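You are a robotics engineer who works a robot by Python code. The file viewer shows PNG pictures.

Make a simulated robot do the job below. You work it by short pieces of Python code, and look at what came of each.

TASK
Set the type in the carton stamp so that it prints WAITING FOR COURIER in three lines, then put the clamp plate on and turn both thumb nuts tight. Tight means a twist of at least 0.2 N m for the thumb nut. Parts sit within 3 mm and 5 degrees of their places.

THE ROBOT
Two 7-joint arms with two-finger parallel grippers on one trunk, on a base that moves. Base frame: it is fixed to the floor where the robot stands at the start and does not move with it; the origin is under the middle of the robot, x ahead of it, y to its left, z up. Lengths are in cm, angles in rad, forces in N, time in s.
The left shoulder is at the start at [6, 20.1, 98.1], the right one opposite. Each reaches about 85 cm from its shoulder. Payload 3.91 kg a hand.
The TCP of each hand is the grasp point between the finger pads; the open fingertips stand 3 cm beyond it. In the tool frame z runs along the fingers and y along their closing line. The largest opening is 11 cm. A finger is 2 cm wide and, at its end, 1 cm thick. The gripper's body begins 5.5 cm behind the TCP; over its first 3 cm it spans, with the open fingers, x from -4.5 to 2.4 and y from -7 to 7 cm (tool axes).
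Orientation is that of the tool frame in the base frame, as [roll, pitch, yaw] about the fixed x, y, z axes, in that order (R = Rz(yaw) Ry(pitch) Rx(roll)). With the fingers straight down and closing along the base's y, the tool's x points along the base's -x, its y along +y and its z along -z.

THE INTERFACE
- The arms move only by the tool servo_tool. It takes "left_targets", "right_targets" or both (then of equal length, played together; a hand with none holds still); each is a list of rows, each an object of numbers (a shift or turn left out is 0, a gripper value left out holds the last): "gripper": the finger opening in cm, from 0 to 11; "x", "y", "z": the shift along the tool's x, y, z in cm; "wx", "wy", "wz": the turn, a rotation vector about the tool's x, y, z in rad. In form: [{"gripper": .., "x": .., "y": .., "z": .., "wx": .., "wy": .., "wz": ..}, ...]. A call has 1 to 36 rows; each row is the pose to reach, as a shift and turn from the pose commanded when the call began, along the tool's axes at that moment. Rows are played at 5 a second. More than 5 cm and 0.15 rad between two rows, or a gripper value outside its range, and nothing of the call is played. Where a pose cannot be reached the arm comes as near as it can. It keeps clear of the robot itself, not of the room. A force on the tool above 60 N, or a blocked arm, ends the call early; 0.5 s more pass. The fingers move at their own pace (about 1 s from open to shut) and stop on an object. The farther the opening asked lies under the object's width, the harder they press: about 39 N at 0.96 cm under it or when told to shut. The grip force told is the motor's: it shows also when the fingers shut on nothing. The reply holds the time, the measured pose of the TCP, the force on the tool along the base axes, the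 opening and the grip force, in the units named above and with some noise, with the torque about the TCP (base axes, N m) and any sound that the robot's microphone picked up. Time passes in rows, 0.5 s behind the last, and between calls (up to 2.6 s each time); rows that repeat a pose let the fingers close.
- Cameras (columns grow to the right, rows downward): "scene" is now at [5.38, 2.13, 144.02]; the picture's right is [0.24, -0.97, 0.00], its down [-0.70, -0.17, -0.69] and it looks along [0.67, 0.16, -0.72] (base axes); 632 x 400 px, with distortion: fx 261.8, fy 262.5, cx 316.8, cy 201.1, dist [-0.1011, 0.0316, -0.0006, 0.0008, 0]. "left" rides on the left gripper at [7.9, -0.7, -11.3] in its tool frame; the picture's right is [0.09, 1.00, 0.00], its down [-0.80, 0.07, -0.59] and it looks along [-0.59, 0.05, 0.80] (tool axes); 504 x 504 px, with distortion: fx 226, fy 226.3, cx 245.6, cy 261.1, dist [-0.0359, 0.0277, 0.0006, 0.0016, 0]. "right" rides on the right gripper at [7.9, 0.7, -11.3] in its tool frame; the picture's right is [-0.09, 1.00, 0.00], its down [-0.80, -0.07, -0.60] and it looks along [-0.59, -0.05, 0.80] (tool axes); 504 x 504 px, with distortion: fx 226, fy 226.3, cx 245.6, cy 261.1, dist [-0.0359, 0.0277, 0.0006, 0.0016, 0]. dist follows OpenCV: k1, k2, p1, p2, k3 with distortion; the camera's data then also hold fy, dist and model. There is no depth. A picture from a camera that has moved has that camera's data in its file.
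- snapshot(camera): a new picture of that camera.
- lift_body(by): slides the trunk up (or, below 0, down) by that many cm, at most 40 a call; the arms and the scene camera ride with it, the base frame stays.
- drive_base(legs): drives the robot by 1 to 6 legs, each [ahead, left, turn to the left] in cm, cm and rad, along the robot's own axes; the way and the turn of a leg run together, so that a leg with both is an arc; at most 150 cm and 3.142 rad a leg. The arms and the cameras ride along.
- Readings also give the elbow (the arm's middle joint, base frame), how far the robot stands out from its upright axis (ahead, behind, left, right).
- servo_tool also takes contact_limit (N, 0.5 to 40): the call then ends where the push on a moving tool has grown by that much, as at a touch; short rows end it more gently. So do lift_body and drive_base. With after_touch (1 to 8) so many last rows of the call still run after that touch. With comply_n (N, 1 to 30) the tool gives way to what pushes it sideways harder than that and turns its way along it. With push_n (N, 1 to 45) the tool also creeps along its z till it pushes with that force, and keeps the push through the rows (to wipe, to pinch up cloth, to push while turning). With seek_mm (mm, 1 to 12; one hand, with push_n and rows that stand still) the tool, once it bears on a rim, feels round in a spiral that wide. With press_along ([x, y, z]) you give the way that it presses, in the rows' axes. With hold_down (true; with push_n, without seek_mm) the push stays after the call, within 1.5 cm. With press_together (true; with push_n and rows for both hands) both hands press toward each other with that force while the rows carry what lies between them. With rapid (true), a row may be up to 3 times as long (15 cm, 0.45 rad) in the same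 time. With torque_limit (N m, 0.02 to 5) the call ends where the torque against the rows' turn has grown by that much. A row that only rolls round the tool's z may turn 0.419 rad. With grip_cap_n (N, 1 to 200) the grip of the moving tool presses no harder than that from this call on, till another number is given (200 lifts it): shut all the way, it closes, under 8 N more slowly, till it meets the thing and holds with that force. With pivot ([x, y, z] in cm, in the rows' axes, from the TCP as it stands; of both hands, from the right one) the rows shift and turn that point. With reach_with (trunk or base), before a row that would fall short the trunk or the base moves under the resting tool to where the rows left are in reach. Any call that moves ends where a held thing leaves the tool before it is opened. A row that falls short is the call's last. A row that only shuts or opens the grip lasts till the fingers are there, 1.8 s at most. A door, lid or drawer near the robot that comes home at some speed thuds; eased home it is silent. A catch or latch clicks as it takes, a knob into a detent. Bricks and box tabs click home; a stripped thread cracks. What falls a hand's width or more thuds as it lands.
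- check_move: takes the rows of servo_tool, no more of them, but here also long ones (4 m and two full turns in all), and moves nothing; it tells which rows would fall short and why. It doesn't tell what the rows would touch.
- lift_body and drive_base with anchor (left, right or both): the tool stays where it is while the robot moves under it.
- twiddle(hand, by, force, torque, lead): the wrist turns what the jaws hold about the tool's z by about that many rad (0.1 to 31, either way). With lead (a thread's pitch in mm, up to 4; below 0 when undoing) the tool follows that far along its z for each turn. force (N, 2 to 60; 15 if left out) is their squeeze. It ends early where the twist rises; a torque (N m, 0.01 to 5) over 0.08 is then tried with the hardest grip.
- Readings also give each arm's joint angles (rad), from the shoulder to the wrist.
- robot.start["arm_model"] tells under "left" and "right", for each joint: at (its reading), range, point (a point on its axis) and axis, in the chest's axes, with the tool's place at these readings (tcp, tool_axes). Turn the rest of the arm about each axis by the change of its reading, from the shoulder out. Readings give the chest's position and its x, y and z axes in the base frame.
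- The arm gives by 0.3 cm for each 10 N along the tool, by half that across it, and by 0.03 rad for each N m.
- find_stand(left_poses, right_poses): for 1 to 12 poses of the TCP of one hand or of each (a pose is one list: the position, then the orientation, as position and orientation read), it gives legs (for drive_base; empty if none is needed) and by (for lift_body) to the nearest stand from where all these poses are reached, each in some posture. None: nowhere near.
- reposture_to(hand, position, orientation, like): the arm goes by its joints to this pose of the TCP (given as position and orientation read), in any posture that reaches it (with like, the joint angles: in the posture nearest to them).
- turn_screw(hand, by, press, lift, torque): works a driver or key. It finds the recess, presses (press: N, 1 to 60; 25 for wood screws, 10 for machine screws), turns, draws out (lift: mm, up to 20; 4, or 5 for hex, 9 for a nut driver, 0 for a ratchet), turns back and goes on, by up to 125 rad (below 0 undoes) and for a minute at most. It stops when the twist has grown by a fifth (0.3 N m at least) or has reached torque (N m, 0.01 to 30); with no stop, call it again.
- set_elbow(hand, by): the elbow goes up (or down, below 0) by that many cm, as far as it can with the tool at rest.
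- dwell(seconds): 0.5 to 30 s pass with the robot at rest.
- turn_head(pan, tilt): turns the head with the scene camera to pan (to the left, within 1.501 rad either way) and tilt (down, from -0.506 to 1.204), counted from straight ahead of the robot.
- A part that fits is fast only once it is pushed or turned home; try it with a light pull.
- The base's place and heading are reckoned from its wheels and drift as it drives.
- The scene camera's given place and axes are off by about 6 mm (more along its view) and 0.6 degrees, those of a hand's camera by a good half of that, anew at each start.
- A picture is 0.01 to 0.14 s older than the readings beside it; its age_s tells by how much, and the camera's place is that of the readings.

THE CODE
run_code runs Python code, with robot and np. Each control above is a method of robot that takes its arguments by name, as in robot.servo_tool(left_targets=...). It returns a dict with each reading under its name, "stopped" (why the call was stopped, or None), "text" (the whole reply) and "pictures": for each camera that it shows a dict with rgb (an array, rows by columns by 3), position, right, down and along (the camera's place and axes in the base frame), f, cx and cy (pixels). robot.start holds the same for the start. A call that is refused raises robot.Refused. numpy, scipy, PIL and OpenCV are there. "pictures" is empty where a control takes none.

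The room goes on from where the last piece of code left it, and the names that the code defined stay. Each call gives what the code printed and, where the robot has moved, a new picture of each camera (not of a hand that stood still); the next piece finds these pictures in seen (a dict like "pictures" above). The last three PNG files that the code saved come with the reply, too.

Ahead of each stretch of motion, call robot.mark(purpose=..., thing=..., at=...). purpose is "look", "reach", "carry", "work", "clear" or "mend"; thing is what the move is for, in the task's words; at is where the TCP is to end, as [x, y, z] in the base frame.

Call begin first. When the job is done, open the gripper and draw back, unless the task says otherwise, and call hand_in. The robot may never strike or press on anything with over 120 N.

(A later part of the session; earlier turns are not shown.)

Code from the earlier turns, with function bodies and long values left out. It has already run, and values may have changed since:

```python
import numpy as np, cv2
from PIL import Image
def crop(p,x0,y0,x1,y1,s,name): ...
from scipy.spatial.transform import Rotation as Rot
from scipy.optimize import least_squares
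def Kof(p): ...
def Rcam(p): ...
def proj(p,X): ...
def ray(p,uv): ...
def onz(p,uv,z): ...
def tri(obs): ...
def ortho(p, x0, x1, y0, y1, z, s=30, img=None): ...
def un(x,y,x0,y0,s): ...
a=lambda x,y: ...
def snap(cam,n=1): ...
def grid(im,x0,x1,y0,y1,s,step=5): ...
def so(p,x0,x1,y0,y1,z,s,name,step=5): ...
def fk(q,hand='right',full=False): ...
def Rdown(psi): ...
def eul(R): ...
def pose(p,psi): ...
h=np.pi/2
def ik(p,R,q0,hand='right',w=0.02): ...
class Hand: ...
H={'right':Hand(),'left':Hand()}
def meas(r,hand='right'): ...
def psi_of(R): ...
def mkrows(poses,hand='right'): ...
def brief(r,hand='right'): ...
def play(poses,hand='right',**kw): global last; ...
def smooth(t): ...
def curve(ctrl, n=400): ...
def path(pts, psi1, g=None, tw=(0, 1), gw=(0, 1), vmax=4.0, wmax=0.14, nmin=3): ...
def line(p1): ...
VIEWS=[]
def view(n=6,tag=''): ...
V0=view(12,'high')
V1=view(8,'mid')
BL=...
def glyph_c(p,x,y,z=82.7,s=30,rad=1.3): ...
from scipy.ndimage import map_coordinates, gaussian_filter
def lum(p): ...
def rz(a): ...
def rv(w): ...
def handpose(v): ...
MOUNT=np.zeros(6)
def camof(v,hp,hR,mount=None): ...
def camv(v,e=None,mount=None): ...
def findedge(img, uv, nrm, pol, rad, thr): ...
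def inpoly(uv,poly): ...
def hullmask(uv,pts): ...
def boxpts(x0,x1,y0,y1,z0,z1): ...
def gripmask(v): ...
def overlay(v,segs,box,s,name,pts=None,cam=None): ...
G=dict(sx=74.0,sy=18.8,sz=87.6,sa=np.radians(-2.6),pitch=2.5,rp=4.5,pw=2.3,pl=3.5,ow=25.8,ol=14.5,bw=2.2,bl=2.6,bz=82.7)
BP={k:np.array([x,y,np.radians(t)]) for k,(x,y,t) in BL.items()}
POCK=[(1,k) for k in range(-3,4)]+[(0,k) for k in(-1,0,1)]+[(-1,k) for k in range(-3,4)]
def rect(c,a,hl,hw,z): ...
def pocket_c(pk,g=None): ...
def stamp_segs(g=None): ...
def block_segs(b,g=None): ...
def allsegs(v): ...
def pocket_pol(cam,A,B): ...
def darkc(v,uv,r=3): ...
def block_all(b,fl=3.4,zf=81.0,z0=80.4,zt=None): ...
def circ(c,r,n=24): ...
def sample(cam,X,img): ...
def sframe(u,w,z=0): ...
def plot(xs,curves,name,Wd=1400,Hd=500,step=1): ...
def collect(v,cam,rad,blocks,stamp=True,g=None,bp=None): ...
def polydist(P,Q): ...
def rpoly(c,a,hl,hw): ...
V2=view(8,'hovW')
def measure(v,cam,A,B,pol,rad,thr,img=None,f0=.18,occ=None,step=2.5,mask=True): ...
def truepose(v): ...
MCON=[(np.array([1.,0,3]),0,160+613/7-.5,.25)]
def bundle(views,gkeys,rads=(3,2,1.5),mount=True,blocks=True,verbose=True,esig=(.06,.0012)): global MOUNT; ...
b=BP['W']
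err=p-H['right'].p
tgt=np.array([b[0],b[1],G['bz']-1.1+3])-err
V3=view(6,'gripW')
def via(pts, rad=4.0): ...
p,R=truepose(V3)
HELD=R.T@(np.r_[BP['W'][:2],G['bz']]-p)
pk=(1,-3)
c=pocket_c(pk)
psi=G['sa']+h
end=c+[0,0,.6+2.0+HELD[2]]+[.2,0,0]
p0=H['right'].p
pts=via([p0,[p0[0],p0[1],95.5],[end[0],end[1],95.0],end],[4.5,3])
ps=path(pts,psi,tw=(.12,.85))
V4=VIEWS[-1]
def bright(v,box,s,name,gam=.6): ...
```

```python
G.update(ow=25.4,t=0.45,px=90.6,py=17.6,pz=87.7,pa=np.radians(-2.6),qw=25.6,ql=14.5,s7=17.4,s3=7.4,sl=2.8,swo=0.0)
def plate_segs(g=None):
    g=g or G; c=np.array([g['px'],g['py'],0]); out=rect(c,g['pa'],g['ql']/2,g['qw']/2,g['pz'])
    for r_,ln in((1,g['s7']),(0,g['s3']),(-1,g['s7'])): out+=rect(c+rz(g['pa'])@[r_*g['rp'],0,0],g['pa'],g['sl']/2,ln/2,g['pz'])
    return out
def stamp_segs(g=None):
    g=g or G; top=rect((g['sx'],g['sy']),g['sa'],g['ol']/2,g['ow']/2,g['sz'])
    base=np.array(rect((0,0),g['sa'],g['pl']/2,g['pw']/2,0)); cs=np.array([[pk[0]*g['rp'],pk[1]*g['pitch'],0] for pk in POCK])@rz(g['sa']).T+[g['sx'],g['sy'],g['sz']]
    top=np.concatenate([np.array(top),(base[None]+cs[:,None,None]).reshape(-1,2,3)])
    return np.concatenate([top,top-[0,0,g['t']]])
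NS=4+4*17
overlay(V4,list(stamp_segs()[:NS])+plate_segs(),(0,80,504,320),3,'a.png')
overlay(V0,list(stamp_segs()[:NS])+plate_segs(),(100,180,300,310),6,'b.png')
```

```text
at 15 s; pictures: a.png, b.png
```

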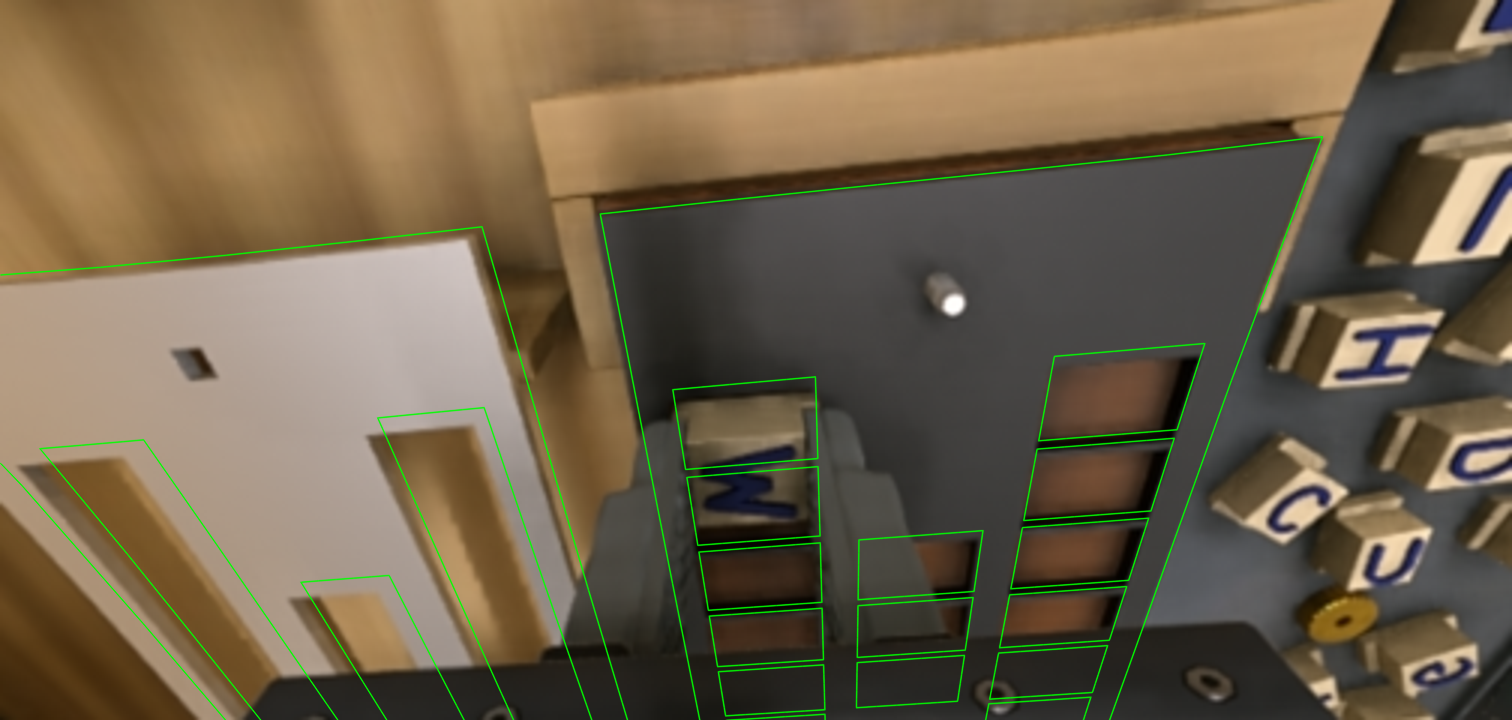

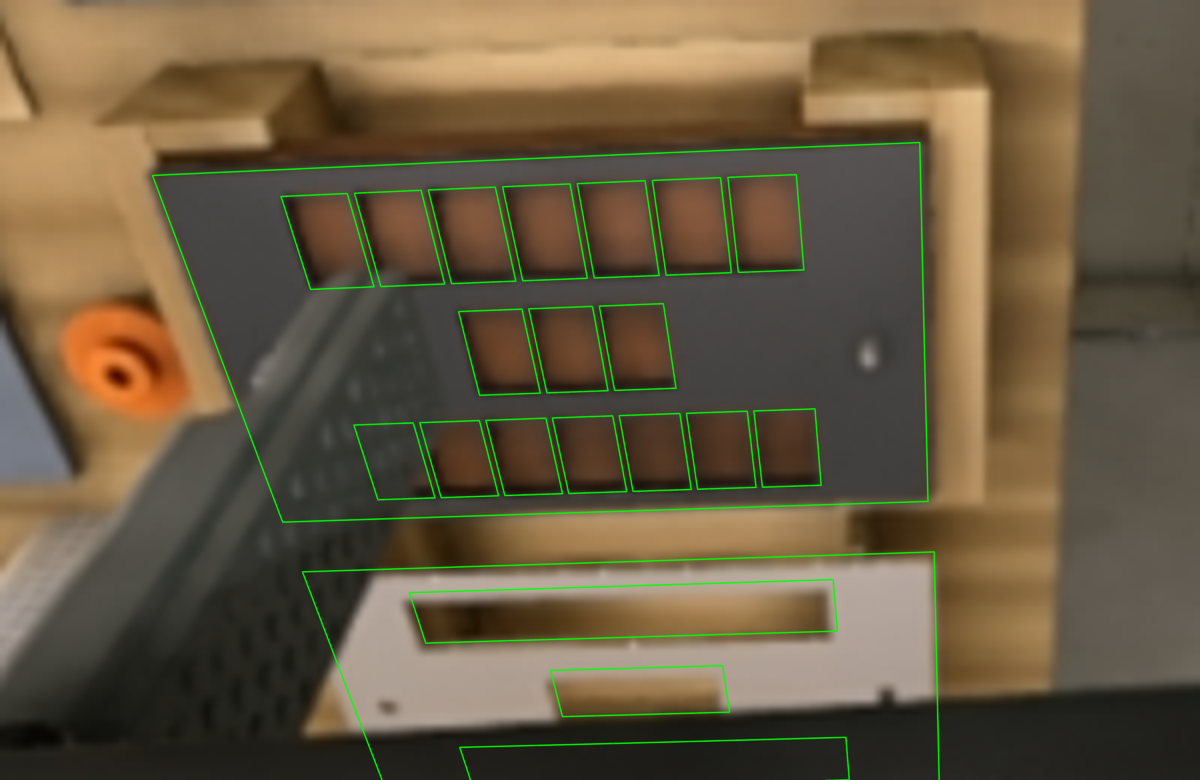

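```python
G.update(px=91.05,py=17.7,pz=87.7,qw=25.4,s7=17.3)
BH=2.0
def blockpts(c,R):  # c: middle of the top face; R columns: letter's up, across, z
    return np.r_[boxpts(-1.3,1.3,-1.1,1.1,-BH,.25),boxpts(-1.7,1.7,-1.1,1.1,-BH,-1.55)]@R.T+c
def occmask(v,cam,ptsets,d=5):
    m=np.zeros((504,504),np.uint8)
    for P in ptsets:
        c=(P-cam['position'])@Rcam(cam).T
        if (c[:,2]<2).any() or (np.abs(c[:,:2])>1.5*c[:,2:]).any(): 
            k=(c[:,2]>2)&(np.abs(c[:,:2])<1.5*c[:,2:]).all(1)
            if k.sum()<3: continue
            P=P[k]
        cv2.fillConvexPoly(m,cv2.convexHull(np.round(proj(cam,P)).astype(np.int32)),255)
    return cv2.dilate(m,np.ones((d,d),np.uint8))
def heldmask(v):
    cf=camof(v,np.zeros(3),np.eye(3)); return occmask(v,cf,[boxpts(-1.85,1.85,-1.8,1.8,1.3,4.1) if v.get('side') else boxpts(-1.35,1.35,-1.8,1.8,1.3,4.1)])
def wallpx(cam,A,B,t):
    d=(B-A)/np.linalg.norm(B-A); inn=np.cross([0,0,1.],d); M=(A+B)/2; w=cam['position']-M
    if (M-cam['position'])@cam['along']<3: return 0,0
    dx=(w@inn)/w[2]*t; u=proj(cam,[M,M+inn*.1,M+d*.1]); tg=(u[2]-u[0])/np.linalg.norm(u[2]-u[0]); sc=abs(tg[0]*(u[1]-u[0])[1]-tg[1]*(u[1]-u[0])[0])/.1
    return dx*sc,sc
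def segs_of(key,g,bp):
    if key=='S': return stamp_segs(g)
    if key=='Q': return np.array(plate_segs(g))
    b=bp[key]
    return np.array(rect(b,b[2],g['bl']/2,g['bw']/2,g['sz']+g['up'] if key[0]=='@' else g['bz']))
G['up']=1.55
def collect(v,cam,rad,blocks,stamp=True,g=None,bp=None):
    obs=[]; bp=bp or BP; g=g or G; lum(v)
    held=heldmask(v) if v.get('held') else np.zeros((504,504),np.uint8)
    placed=[k for k in blocks if k[0]=='@']
    occ=held|occmask(v,cam,[blockpts(np.r_[bp[k][:2],g['sz']+g['up']],rz(bp[k][2])) for k in placed]+[boxpts(-.3,.3,-.3,.3,0,1.6)+pocket_c((0,s_*4.3)) for s_ in(-1,1)])
    stampocc=held|occmask(v,cam,[boxpts(-8.3,8.3,-15,15,-7,0)@rz(g['sa']).T+pocket_c((0,0))],3) if cam['position'][0]>66 else held
    for k in blocks:
        for i,(A,B) in enumerate(segs_of(k,g,bp)):
            o=measure(v,cam,A,B,1,rad,12,occ=held if k[0]=='@' else stampocc)
            if o: obs.append((k,i)+o)
    if stamp:
        SS=stamp_segs(g)
        for i in range(NS):
            A,B=SS[i]
            if i<4:
                d=(B-A)/np.linalg.norm(B-A); w=cam['position']-A; out=-(w@np.cross([0,0,1.],d))/w[2]
                if out>.35: o=measure(v,cam,A,B,1,rad,4,f0=.04,occ=occ); j=i
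                else:
                    j=i+NS*(out>0); o=measure(v,cam,*SS[j],-1,rad,6,img=v['RB'],f0=.04,occ=occ)
                if o: obs.append(('S',j)+o)
            else:
                pk=POCK[(i-4)//4]; e=(i-4)%4
                if pk in v.get('filled',[]): continue
                px,sc=wallpx(cam,A,B,g['t'])
                rib=(e==1 and (pk[0],pk[1]+1) in POCK) or (e==3 and (pk[0],pk[1]-1) in POCK)
                if px>1.3 and not(rib and sc*.2<1.5):
                    o=measure(v,cam,A,B,-1,min(rad,2),4,occ=occ)
                    if o: obs.append(('S',i)+o)
                    o=measure(v,cam,*SS[i+NS],1,min(rad,2),4,occ=occ,f0=.25)
                    if o: obs.append(('S',i+NS)+o)
    if v.get('plate',True):
        for i,(A,B) in enumerate(plate_segs(g)):
            o=measure(v,cam,A,B,-1 if i<4 else 1,rad,7,img=v['RB'],f0=.06 if i<4 else .12,occ=occ,step=4)
            if o: obs.append(('Q',i)+o)
    return obs
def bundle(views,gkeys,rads=(3,2,1.5),mount=True,blocks=True,verbose=True,esig=(.06,.0012),bsig=2.):
    global MOUNT
    for rad in rads:
        OB=[collect(v,camv(v),rad,v['blocks'],v.get('stamp',True)) for v in views]
        bk=sorted({o[0] for ob in OB for o in ob}-{'S','Q'}) if blocks is True else list(blocks or [])
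        x0=np.r_[[G[k] for k in gkeys],np.array([BP[k] for k in bk]).ravel(),MOUNT if mount else [],np.array([v.get('e',np.zeros(6)) for v in views]).ravel()]
        ng=len(gkeys); nb=3*len(bk); nm=6*mount
        pre=[(np.concatenate([o[2] for o in ob]),np.concatenate([o[3] for o in ob]),np.concatenate([o[4] for o in ob]),np.concatenate([[j]*len(o[2]) for j,o in enumerate(ob)])) for ob in OB]
        HP=[handpose(v) for v in views]; keys=sorted({o[0] for ob in OB for o in ob})
        def unpack(x):
            g=dict(G); g.update(zip(gkeys,x[:ng])); bp=dict(BP); bp.update(zip(bk,x[ng:ng+nb].reshape(-1,3)))
            return g,bp,(x[ng+nb:ng+nb+6] if mount else MOUNT),x[ng+nb+nm:].reshape(-1,6)
        s0={k:segs_of(k,G,BP) for k in keys}; off=dict(zip(keys,np.r_[0,np.cumsum([len(s0[k]) for k in keys])]))
        IX=[np.array([off[o[0]]+o[1] for o in ob])[pr[3]] for ob,pr in zip(OB,pre)]
        def f(x,split=False):
            g,bp,m,es=unpack(x); out=[]
            SG=np.concatenate([segs_of(k,g,bp) if (ng or k in bk) else s0[k] for k in keys])
            for v,ix,(fr,uv,nr,_),e,(hp,hR) in zip(views,IX,pre,es,HP):
                AB=SG[ix]; X=AB[:,0]+fr[:,None]*(AB[:,1]-AB[:,0])
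                d=((proj(camof(v,hp+e[:3],rv(e[3:])@hR,m),X)-uv)*nr).sum(1)
                out.append(d if split else np.sign(d)*np.sqrt(np.log1p((d/max(.35,rad/4))**2))*.8)
            if split: return out
            cf=camof(views[0],np.zeros(3),np.eye(3),m)
            pri=[(es/([esig[0]]*3+[esig[1]]*3)).ravel(),m/[.3,.3,.3,.006,.006,.006],(x[ng:ng+nb]-x0[ng:ng+nb])/bsig,(x[:ng]-x0[:ng])/1.,[(proj(cf,P)[0][a_]-u)/s_ for P,a_,u,s_ in MCON]]
            return np.concatenate(out+pri)
        res=least_squares(f,x0,x_scale='jac',max_nfev=10)
        g,bp,m,es=unpack(res.x); G.update(g); BP.update(bp); MOUNT=np.array(m)
        for v,e in zip(views,es): v['e']=e.copy()
    DS=f(res.x,True)
    if verbose:
        if gkeys: print({k:round(float(x),3) for k,x in G.items()})
        if mount: print('mount',np.round(MOUNT,4))
    for v,d,ob,pr in zip(views,DS,OB,pre):
        kk=np.array([o[0] if o[0] in 'SQ' else ('@' if o[0][0]=='@' else 'B') for o in ob])[pr[3]]; v['res']=d; v['uv']=pr[1]; v['nr']=pr[2]
        if verbose: print(v['tag'],{str(k):(int((kk==k).sum()),round(float(np.median(np.abs(d[kk==k]))),2)) for k in set(kk)},np.round(v['e'],3))
    return OB
V4['held']=V3['held']=True; V4['blocks']=[k for k in BL if k!='W']
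OB=bundle([V0,V1,V2,V3,V4],[k for k in G if k not in('up',)],rads=(4,2.5,1.5,1.5))
def show(v,box=(0,0,504,320),s=3,name='a.png'):
    overlay(v,list(stamp_segs()[:NS])+(plate_segs() if v.get('plate',True) else [])+[s_ for k in v['blocks'] for s_ in segs_of(k,G,BP)],box,s,name,v.get('uv'))
show(V4); show(V0,(70,60,300,310),4,'b.png'); show(V2,name='c.png')
```

```text
{'sx': 73.588, 'sy': 18.4, 'sz': 87.84, 'sa': -0.041, 'pitch': 2.485, 'rp': 4.596, 'pw': 2.254, 'pl': 3.484, 'ow': 25.756, 'ol': 14.552, 'bw': 2.208, 'bl': 2.601, 'bz': 82.892, 't': 0.633, 'px': 91.107, 'py': 17.749, 'pz': 87.824, 'pa': -0.042, 'qw': 25.655, 'ql': 14.982, 's7': 16.936, 's3': 7.372, 'sl': 2.491, 'swo': 0.0, 'up': 1.55}
mount [-9.790e-02 -2.492e-01 -1.830e-02 -1.000e-04 -3.600e-03 -5.300e-03]
high {'B': (264, 0.21), 'S': (162, 0.18), 'Q': (38, 0.23)} [-0.09  -0.051 -0.019  0.    -0.001 -0.001]
mid {'B': (399, 0.11), 'S': (155, 0.1), 'Q': (3, 1.4)} [ 0.012  0.001  0.025 -0.     0.    -0.   ]
hovW {'B': (331, 0.08), 'S': (141, 0.06), 'Q': (3, 0.06)} [ 0.106  0.042  0.047 -0.001  0.001  0.   ]
gripW {'B': (344, 0.11), 'S': (55, 0.08)} [-0.017  0.064  0.01  -0.     0.     0.001]
hovP_W {'B': (121, 0.13), 'S': (172, 0.08), 'Q': (83, 0.18)} [-0.011 -0.057 -0.064  0.001 -0.001  0.   ]
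at 15 s; pictures: a.png, b.png, c.png
```

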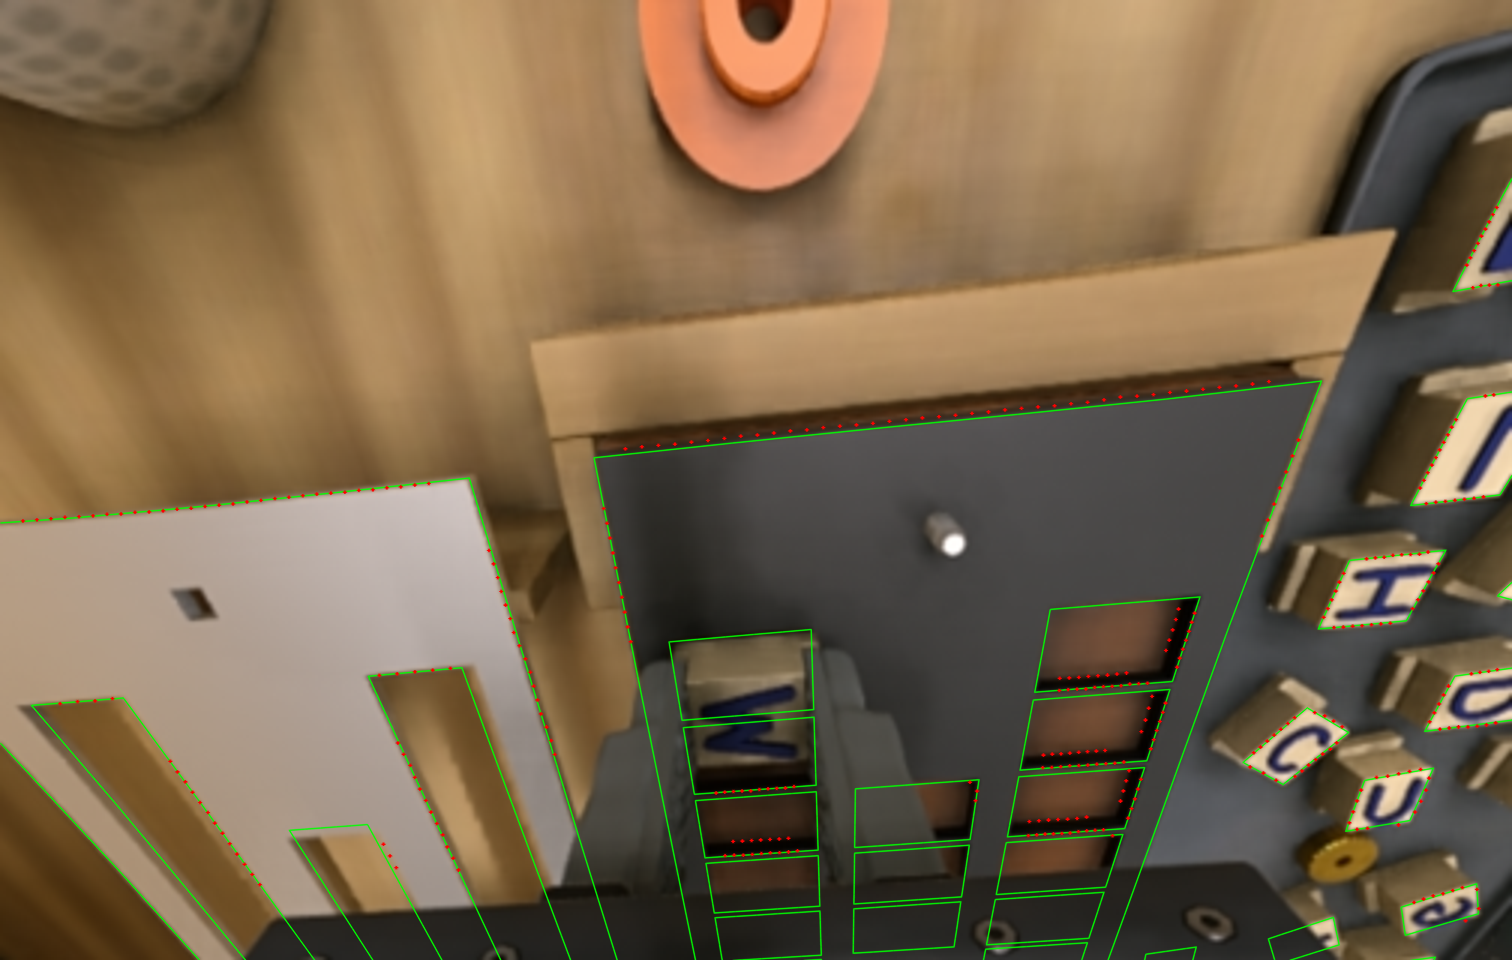

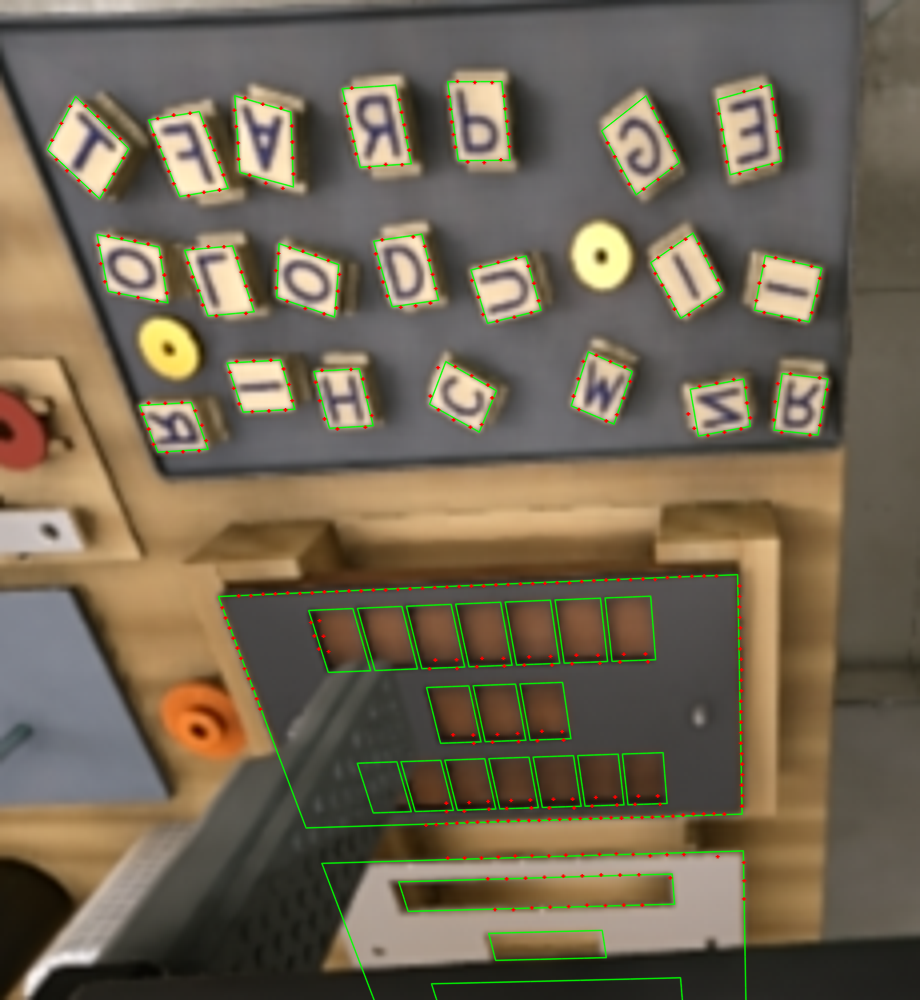

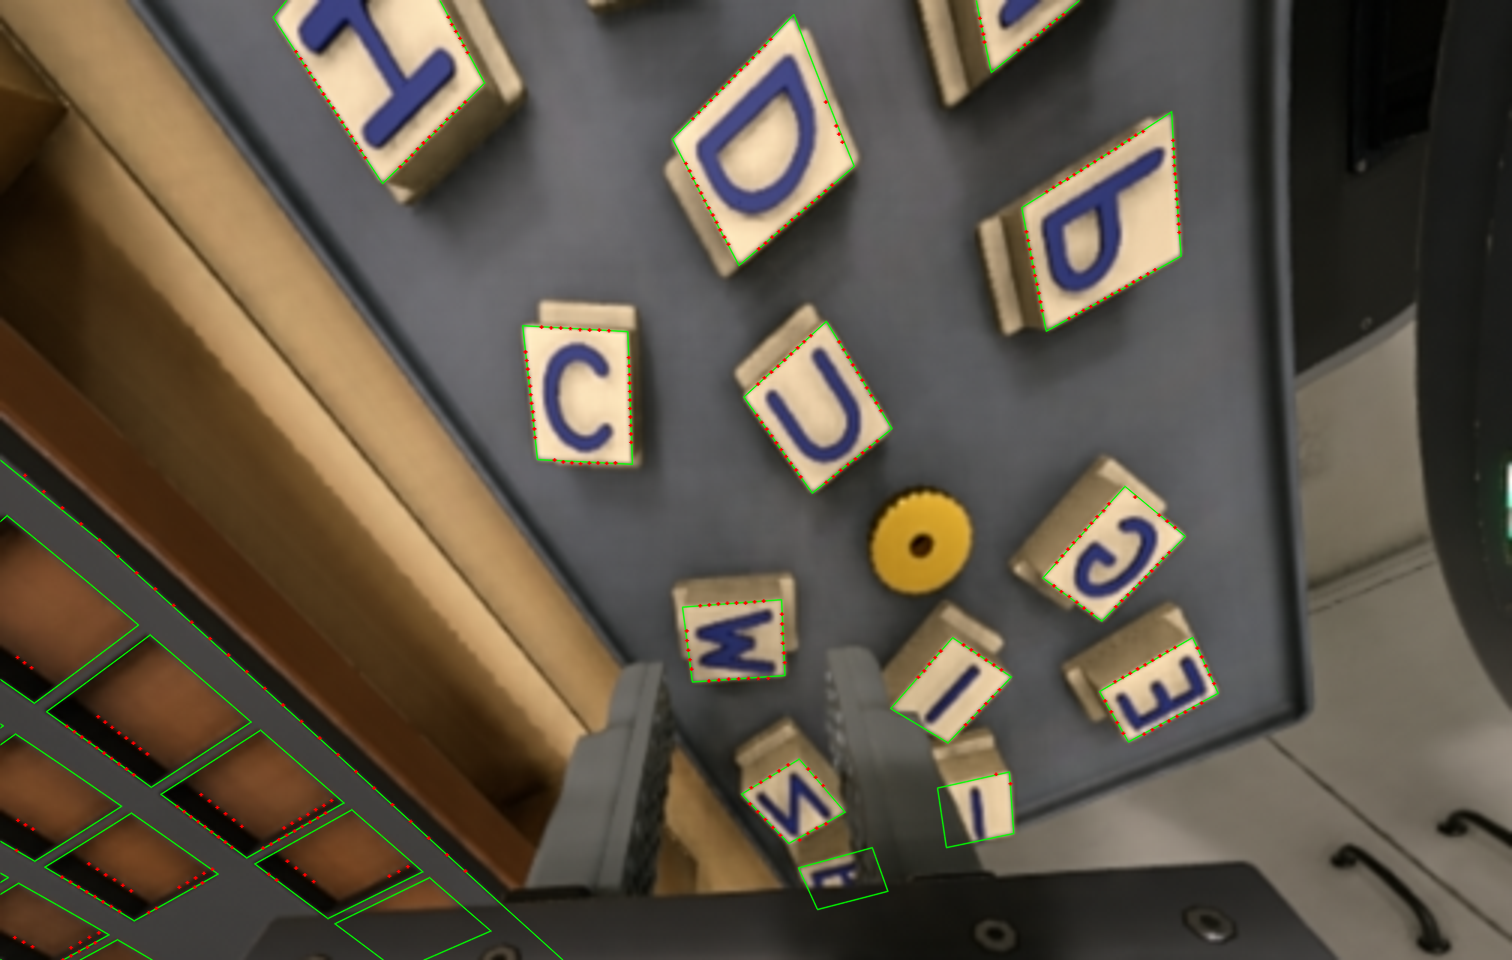

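```python
_collect=collect
def collect(v,cam,rad,blocks,stamp=True,g=None,bp=None):
    ob=_collect(v,cam,rad,blocks,stamp,g,bp); PS=plate_segs(g or G); out=[]
    for o in ob:
        if o[0]=='Q':
            A,B=PS[o[1]]; d=(B-A)/np.linalg.norm(B-A); w=cam['position']-A; s_=(w@np.cross([0,0,1.],d))/w[2]
            if (s_ if o[1]<4 else -s_)<0: continue
        out.append(o)
    return out
G.update(pitch=2.5,sl=2.75,s7=17.3,ql=14.55)
OB=bundle([V1,V2,V3,V4],[k for k in G if k not in('up','pitch','s3')],rads=(2.5,1.5,1.5))
p,R=truepose(V3); HELD=R.T@(np.r_[BP['W'][:2],G['bz']]-p); print('block top in tool',HELD)
def held_segs(Hc,side=False,bh=2.2,fh=.6):
    # tool frame, z down; x towards the camera
    hx,hy=(1.3,1.1) if side else (1.1,1.3); fx,fy=(1.7,1.1) if side else (1.1,1.7); x,y,z=Hc
    return rect((x,y),0,hx,hy,z)+rect((x,y),0,fx,fy,z+bh-fh)+rect((x,y),0,fx,fy,z+bh)
cf=camof(V4,np.zeros(3),np.eye(3))
V4b=dict(V4); V4b['rgb']=(255*(V4['rgb']/255.)**.6).astype(np.uint8)
overlay(V4b,held_segs(HELD),(215,200,285,265),16,'a.png',cam=cf)
V3b=dict(V3); V3b['rgb']=(255*(V3['rgb']/255.)**.6).astype(np.uint8)
overlay(V3b,held_segs(HELD),(215,200,285,265),16,'b.png',cam=cf)
overlay(V2,[s for k in V2['blocks'] for s in block_all(BP[k],zf=G['bz']-1.6,z0=G['bz']-2.2)],(200,30,420,260),5,'c.png')
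```

```text
{'sx': 73.558, 'sy': 18.288, 'sz': 87.746, 'sa': -0.038, 'pitch': 2.5, 'rp': 4.631, 'pw': 2.306, 'pl': 3.495, 'ow': 25.878, 'ol': 14.671, 'bw': 2.218, 'bl': 2.612, 'bz': 82.754, 't': 0.634, 'px': 90.729, 'py': 17.58, 'pz': 88.333, 'pa': -0.038, 'qw': 25.786, 'ql': 14.55, 's7': 17.294, 's3': 7.372, 'sl': 2.813, 'swo': 0.0, 'up': 1.55}
mount [ 0.065  -0.224  -0.0117  0.0016 -0.0031 -0.008 ]
mid {'B': (397, 0.11), 'S': (156, 0.07), 'Q': (1, 0.0)} [-0.    -0.049  0.061 -0.    -0.    -0.   ]
hovW {'B': (331, 0.07), 'S': (144, 0.06)} [ 0.039  0.052  0.01  -0.001  0.001 -0.   ]
gripW {'B': (343, 0.1), 'S': (56, 0.11)} [-0.077  0.069 -0.047  0.     0.     0.001]
hovP_W {'B': (121, 0.13), 'S': (164, 0.07), 'Q': (36, 0.05)} [ 0.039 -0.072 -0.024  0.001 -0.     0.   ]
block top in tool [0.08798004 0.01093036 1.64668356]
at 15 s; pictures: a.png, b.png, c.png
```

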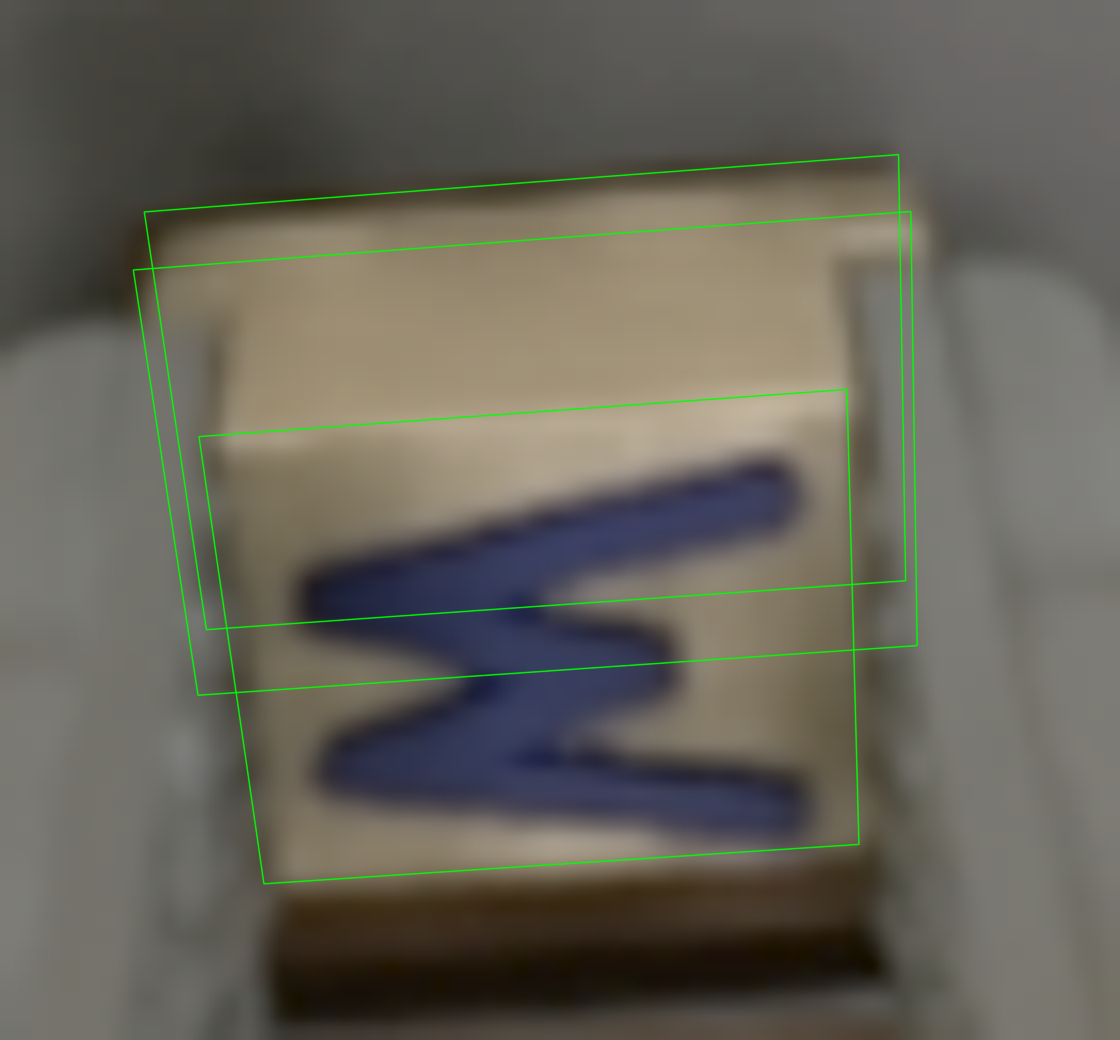

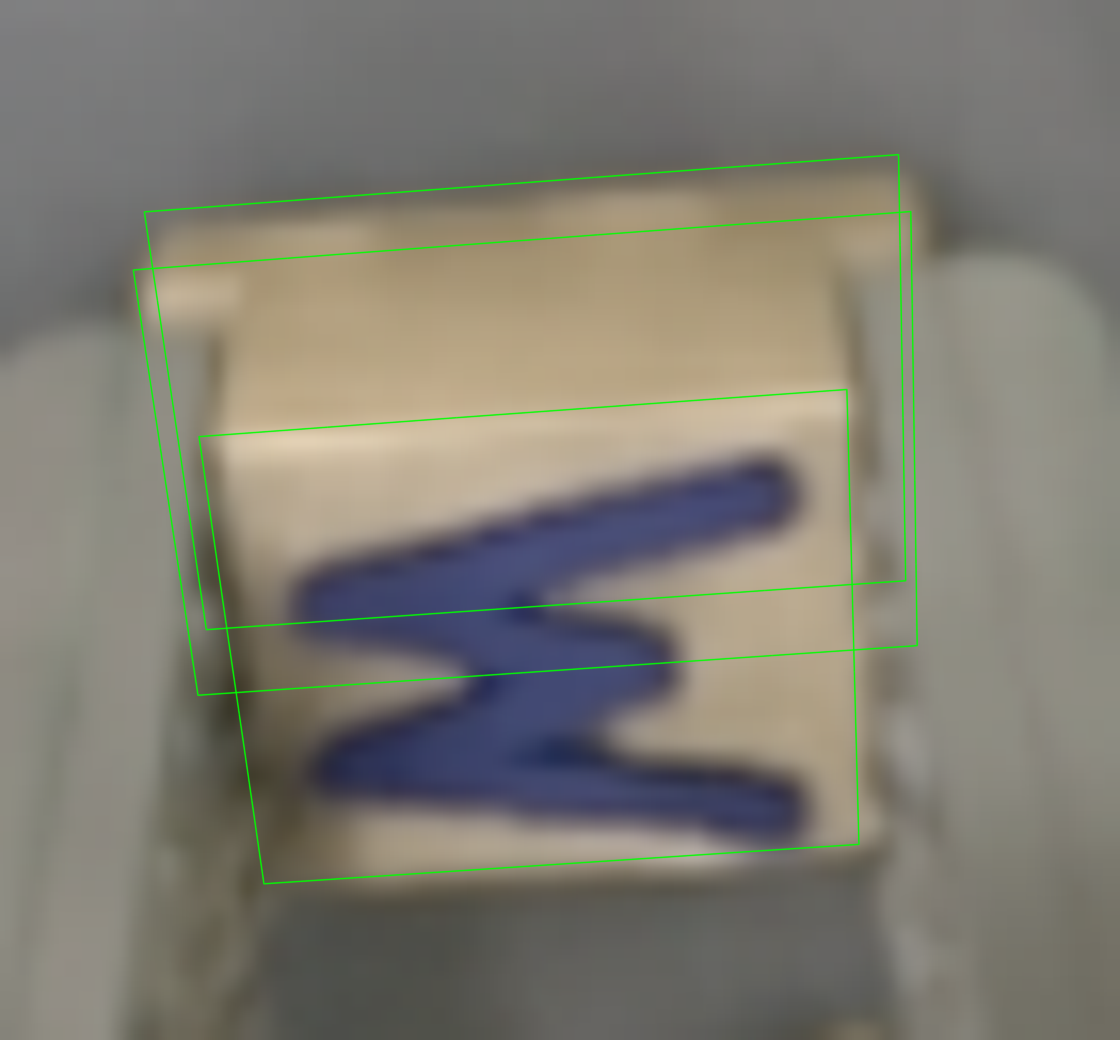

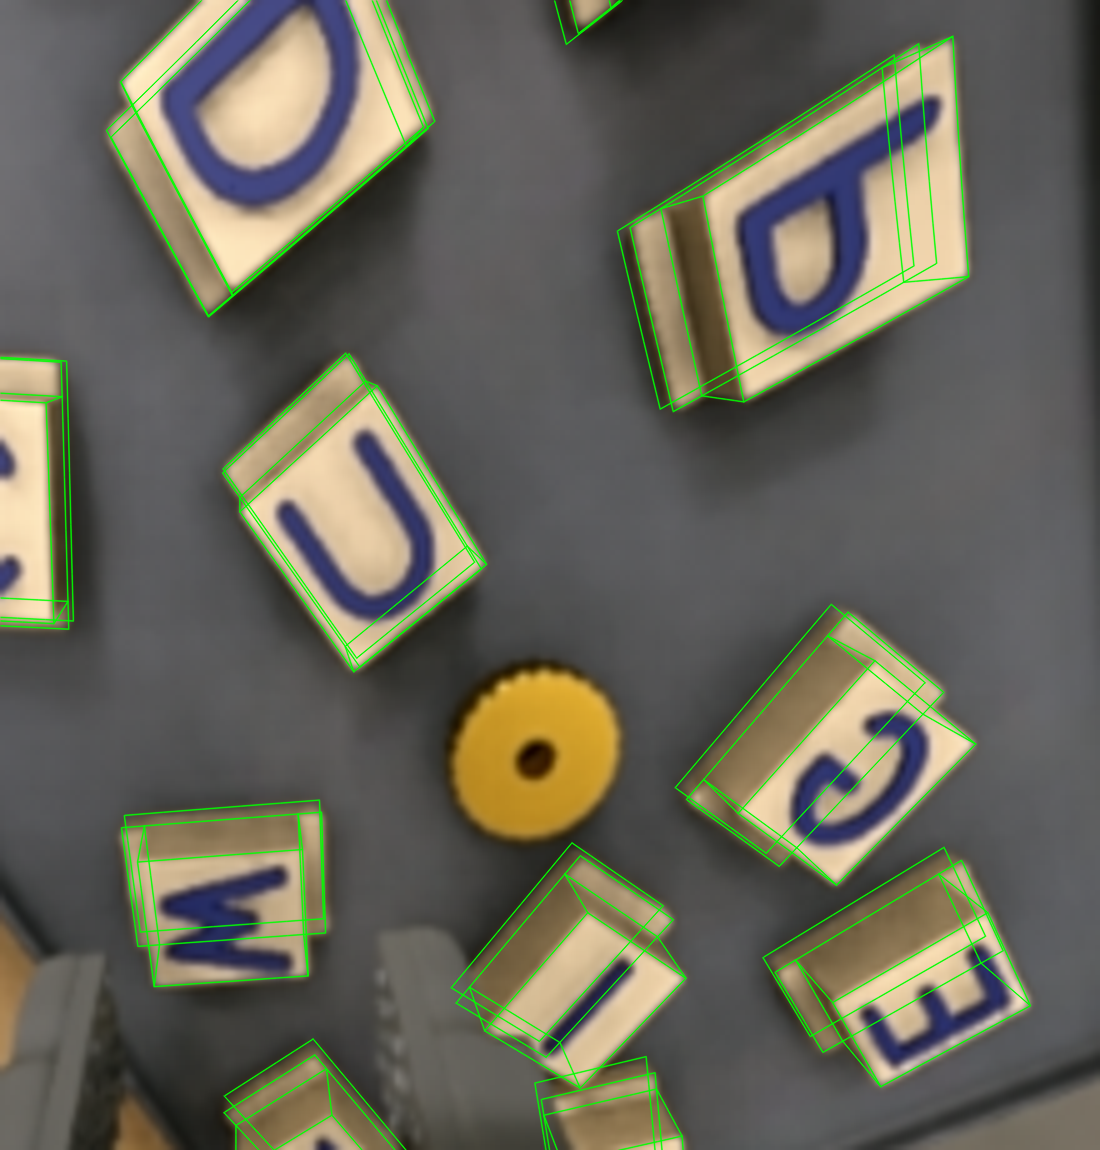

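```python
BH=2.15
def fit_held(v,H0,side=False,verbose=True,zs=.05):
    cf=camof(v,np.zeros(3),np.eye(3)); lum(v)
    hx,hy=(1.305,1.105) if side else (1.105,1.305)
    def segs(x):
        R=rz(x[3]); T=lambda P:np.array(P,float)@R.T+x[:3]
        s=[(T([hx,-hy,0]),T([hx,hy,0]),'Y',(-1,0,0),8),(T([-hx,-hy,0]),T([-hx,hy,0]),'Y',(1,0,0),8),
           (T([hx,-hy,0]),T([-hx,-hy,0]),'RB',(0,1,0),4),(T([hx,hy,0]),T([-hx,hy,0]),'RB',(0,-1,0),4),
           (T([hx,-hy,0]),T([hx,-hy,1.3]),'RB',(0,1,0),4),(T([hx,hy,0]),T([hx,hy,1.3]),'RB',(0,-1,0),4)]
        fx,fy=(1.7,1.1) if side else (1.1,1.7)
        s.append((T([fx,-fy,BH]),T([fx,fy,BH]),'Y',(-1,0,0),8))
        return s
    x=np.r_[H0,0.]; pr=np.r_[H0,0.]
    for rad in (2.5,1.5):
        ob=[]
        for j,(A,B,ch,inn,thr) in enumerate(segs(x)):
            n=int(np.linalg.norm(B-A)*4); fr=np.linspace(.12,.88,n); X=A+fr[:,None]*(B-A); uv=proj(cf,X); t=uv[-1]-uv[0]; t/=np.linalg.norm(t); nr=np.array([-t[1],t[0]])
            nr*=np.sign((proj(cf,X[0]+.01*np.array(inn))[0]-uv[0])@nr); nr=np.tile(nr,(n,1))
            tt,ok,_=findedge(v[ch],uv,nr,np.ones(n),rad,thr); ob.append((j,fr[ok],(uv+tt[:,None]*nr)[ok],nr[ok]))
        def f(x,split=False):
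            S_=segs(x); ds=[((proj(cf,S_[j][0]+fr[:,None]*(S_[j][1]-S_[j][0]))-uv)*nr).sum(1) if len(fr) else np.zeros(0) for j,fr,uv,nr in ob]
            if split: return ds
            d=np.concatenate(ds); return np.r_[np.sign(d)*np.sqrt(np.log1p((d/.5)**2)),(x-pr)/[.3,.15,zs,.01]]
        x=least_squares(f,x).x
    if verbose: print('held',np.round(x,3),[(len(d),round(float(np.median(d)),2)) if len(d) else None for d in f(x,True)])
    return x
x3=fit_held(V3,HELD); x4=fit_held(V4,HELD)
def place_err(v,x,pk,side=False):
    p,R=truepose(v); bot=p+R@(x[:3]+[0,0,BH]); c=pocket_c(pk); d=c-bot
    yaw=psi_of(R)-x[3]; da=(G['sa']-yaw+np.pi/4)%(np.pi/2)-np.pi/4
    return d,da
print(place_err(V4,x4,pk)); p,R=truepose(V4); print(p-V4['cmd'][0],Rot.from_matrix(R@V4['cmd'][1].T).as_rotvec())
```

```text
held [ 9.000e-03  5.600e-02  1.703e+00 -1.000e-03] [(10, 0.76), (10, -0.13), (5, -0.34), (8, -0.06), (5, -0.04), (5, -0.2), (13, -0.23)]
held [-0.002  0.06   1.699  0.002] [(7, 1.21), (10, -0.11), (8, -0.25), (8, -0.24), (5, 0.02), (5, -0.02), (13, -0.17)]
(array([ 0.12232539,  0.11744008, -0.38434071]), np.float64(0.01495912607225014))
[-0.12160267 -0.0940921  -0.03122533] [ 0.00198172 -0.00112371 -0.00446344]
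at 15 s; pictures: none, as the robot has not moved
```

```python
def locate(v,rads=(3,1.5),verbose=True):
    return bundle([v],[],rads=rads,mount=False,blocks=False,verbose=verbose,esig=(.1,.0015))
def shift_rows(steps,da=0,g=None):
    hd=H['right']; hd.psi_to=hd.psi+da
    return [(hd.p+np.array(s_,float),rz(da)@hd.R,g) for s_ in steps]
d,da=place_err(V4,x4,pk)
r=play(shift_rows([[d[0],d[1],-.1],[d[0],d[1],-.2]],da))
V5=view(8,'lowW'); V5['held']=True; V5['blocks']=V4['blocks']; locate(V5)
x5=fit_held(V5,x4[:3]); print(place_err(V5,x5,pk)); p,R=truepose(V5); print(p-V5['cmd'][0],Rot.from_matrix(R@V5['cmd'][1].T).as_rotvec())
```

```text
t 15.5 stop None p [77.97 10.58 91.74] dp [-0.11 -0.12 -0.07] dw [ 0.0011  0.0016 -0.0046] F [0.7, 0.2, -0.4] T [-0.03, 0.01, 0.01] w 2.5 gf 30.6 q [-0.049, 0.752, 0.084, 1.192, -0.424, 1.267, -1.283] {}
lowW {'B': (112, 0.14), 'S': (168, 0.07), 'Q': (41, 0.06)} [ 0.022  0.131  0.012  0.001 -0.001  0.001]
held [-0.004  0.063  1.719  0.002] [(8, 1.0), (10, 0.02), (8, -0.16), (7, -0.16), (5, 0.05), (5, 0.02), (13, -0.1)]
(array([ 0.01618407, -0.12394883, -0.16284305]), np.float64(-0.002521800895748605))
[-0.13036238  0.03210913 -0.03358165] [ 1.31970649e-03  9.98178344e-05 -2.11001005e-03]
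at 16 s; pictures: scene
```

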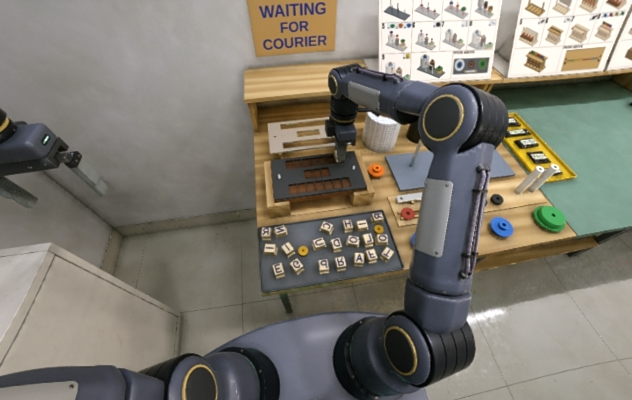

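```python
def brightc(v,uv,r=4):
    Y=lum(v); u=np.array(uv,float)
    for _ in range(5):
        gx,gy=np.meshgrid(np.arange(-r,r+.01,.25),np.arange(-r,r+.01,.25)); val=map_coordinates(Y,[u[1]+gy,u[0]+gx],order=1); m=np.hypot(gx,gy)<=r
        w=np.clip(val-(val[m].max()-45),0,None)*m; u=u+[(w*gx).sum()/w.sum(),(w*gy).sum()/w.sum()]
    return u
u4=brightc(V4,(317.5,180.5)); X=onz(camv(V4),u4,89.1)[0]; print(u4,X,proj(camv(V5),X),brightc(V5,proj(camv(V5),X)[0]))
print(V4['position'],V5['position'],V4['tcp'],V5['tcp'])
for v in(V4,V5): print(fk(np.array(v['q']))[0], truepose(v)[0])
show(V5,(160,100,460,310),5)
V5b=dict(V5); V5b['rgb']=(255*(V5['rgb']/255.)**.6).astype(np.uint8)
overlay(V5b,rect(pocket_c(pk),G['sa'],G['pl']/2,G['pw']/2,G['sz']),(215,195,285,260),16,'b.png')
```

```text
[317.47908372 181.02364775] [73.10975767  7.45793013 89.1       ] [[321.18922367 179.09048986]] [321.31215707 178.87953639]
[ 76.7    2.8  103.35] [ 76.92   2.74 103.09] [77.78 10.45 91.95] [77.97 10.58 91.74]
[ 57.65134949 -20.41298284  -5.94107993] [77.83126686 10.48530904 91.98034915]
[ 57.79031229 -20.0931626   -6.13990455] [77.94483255 10.72895036 91.77799284]
at 16 s; pictures: a.png, b.png
```

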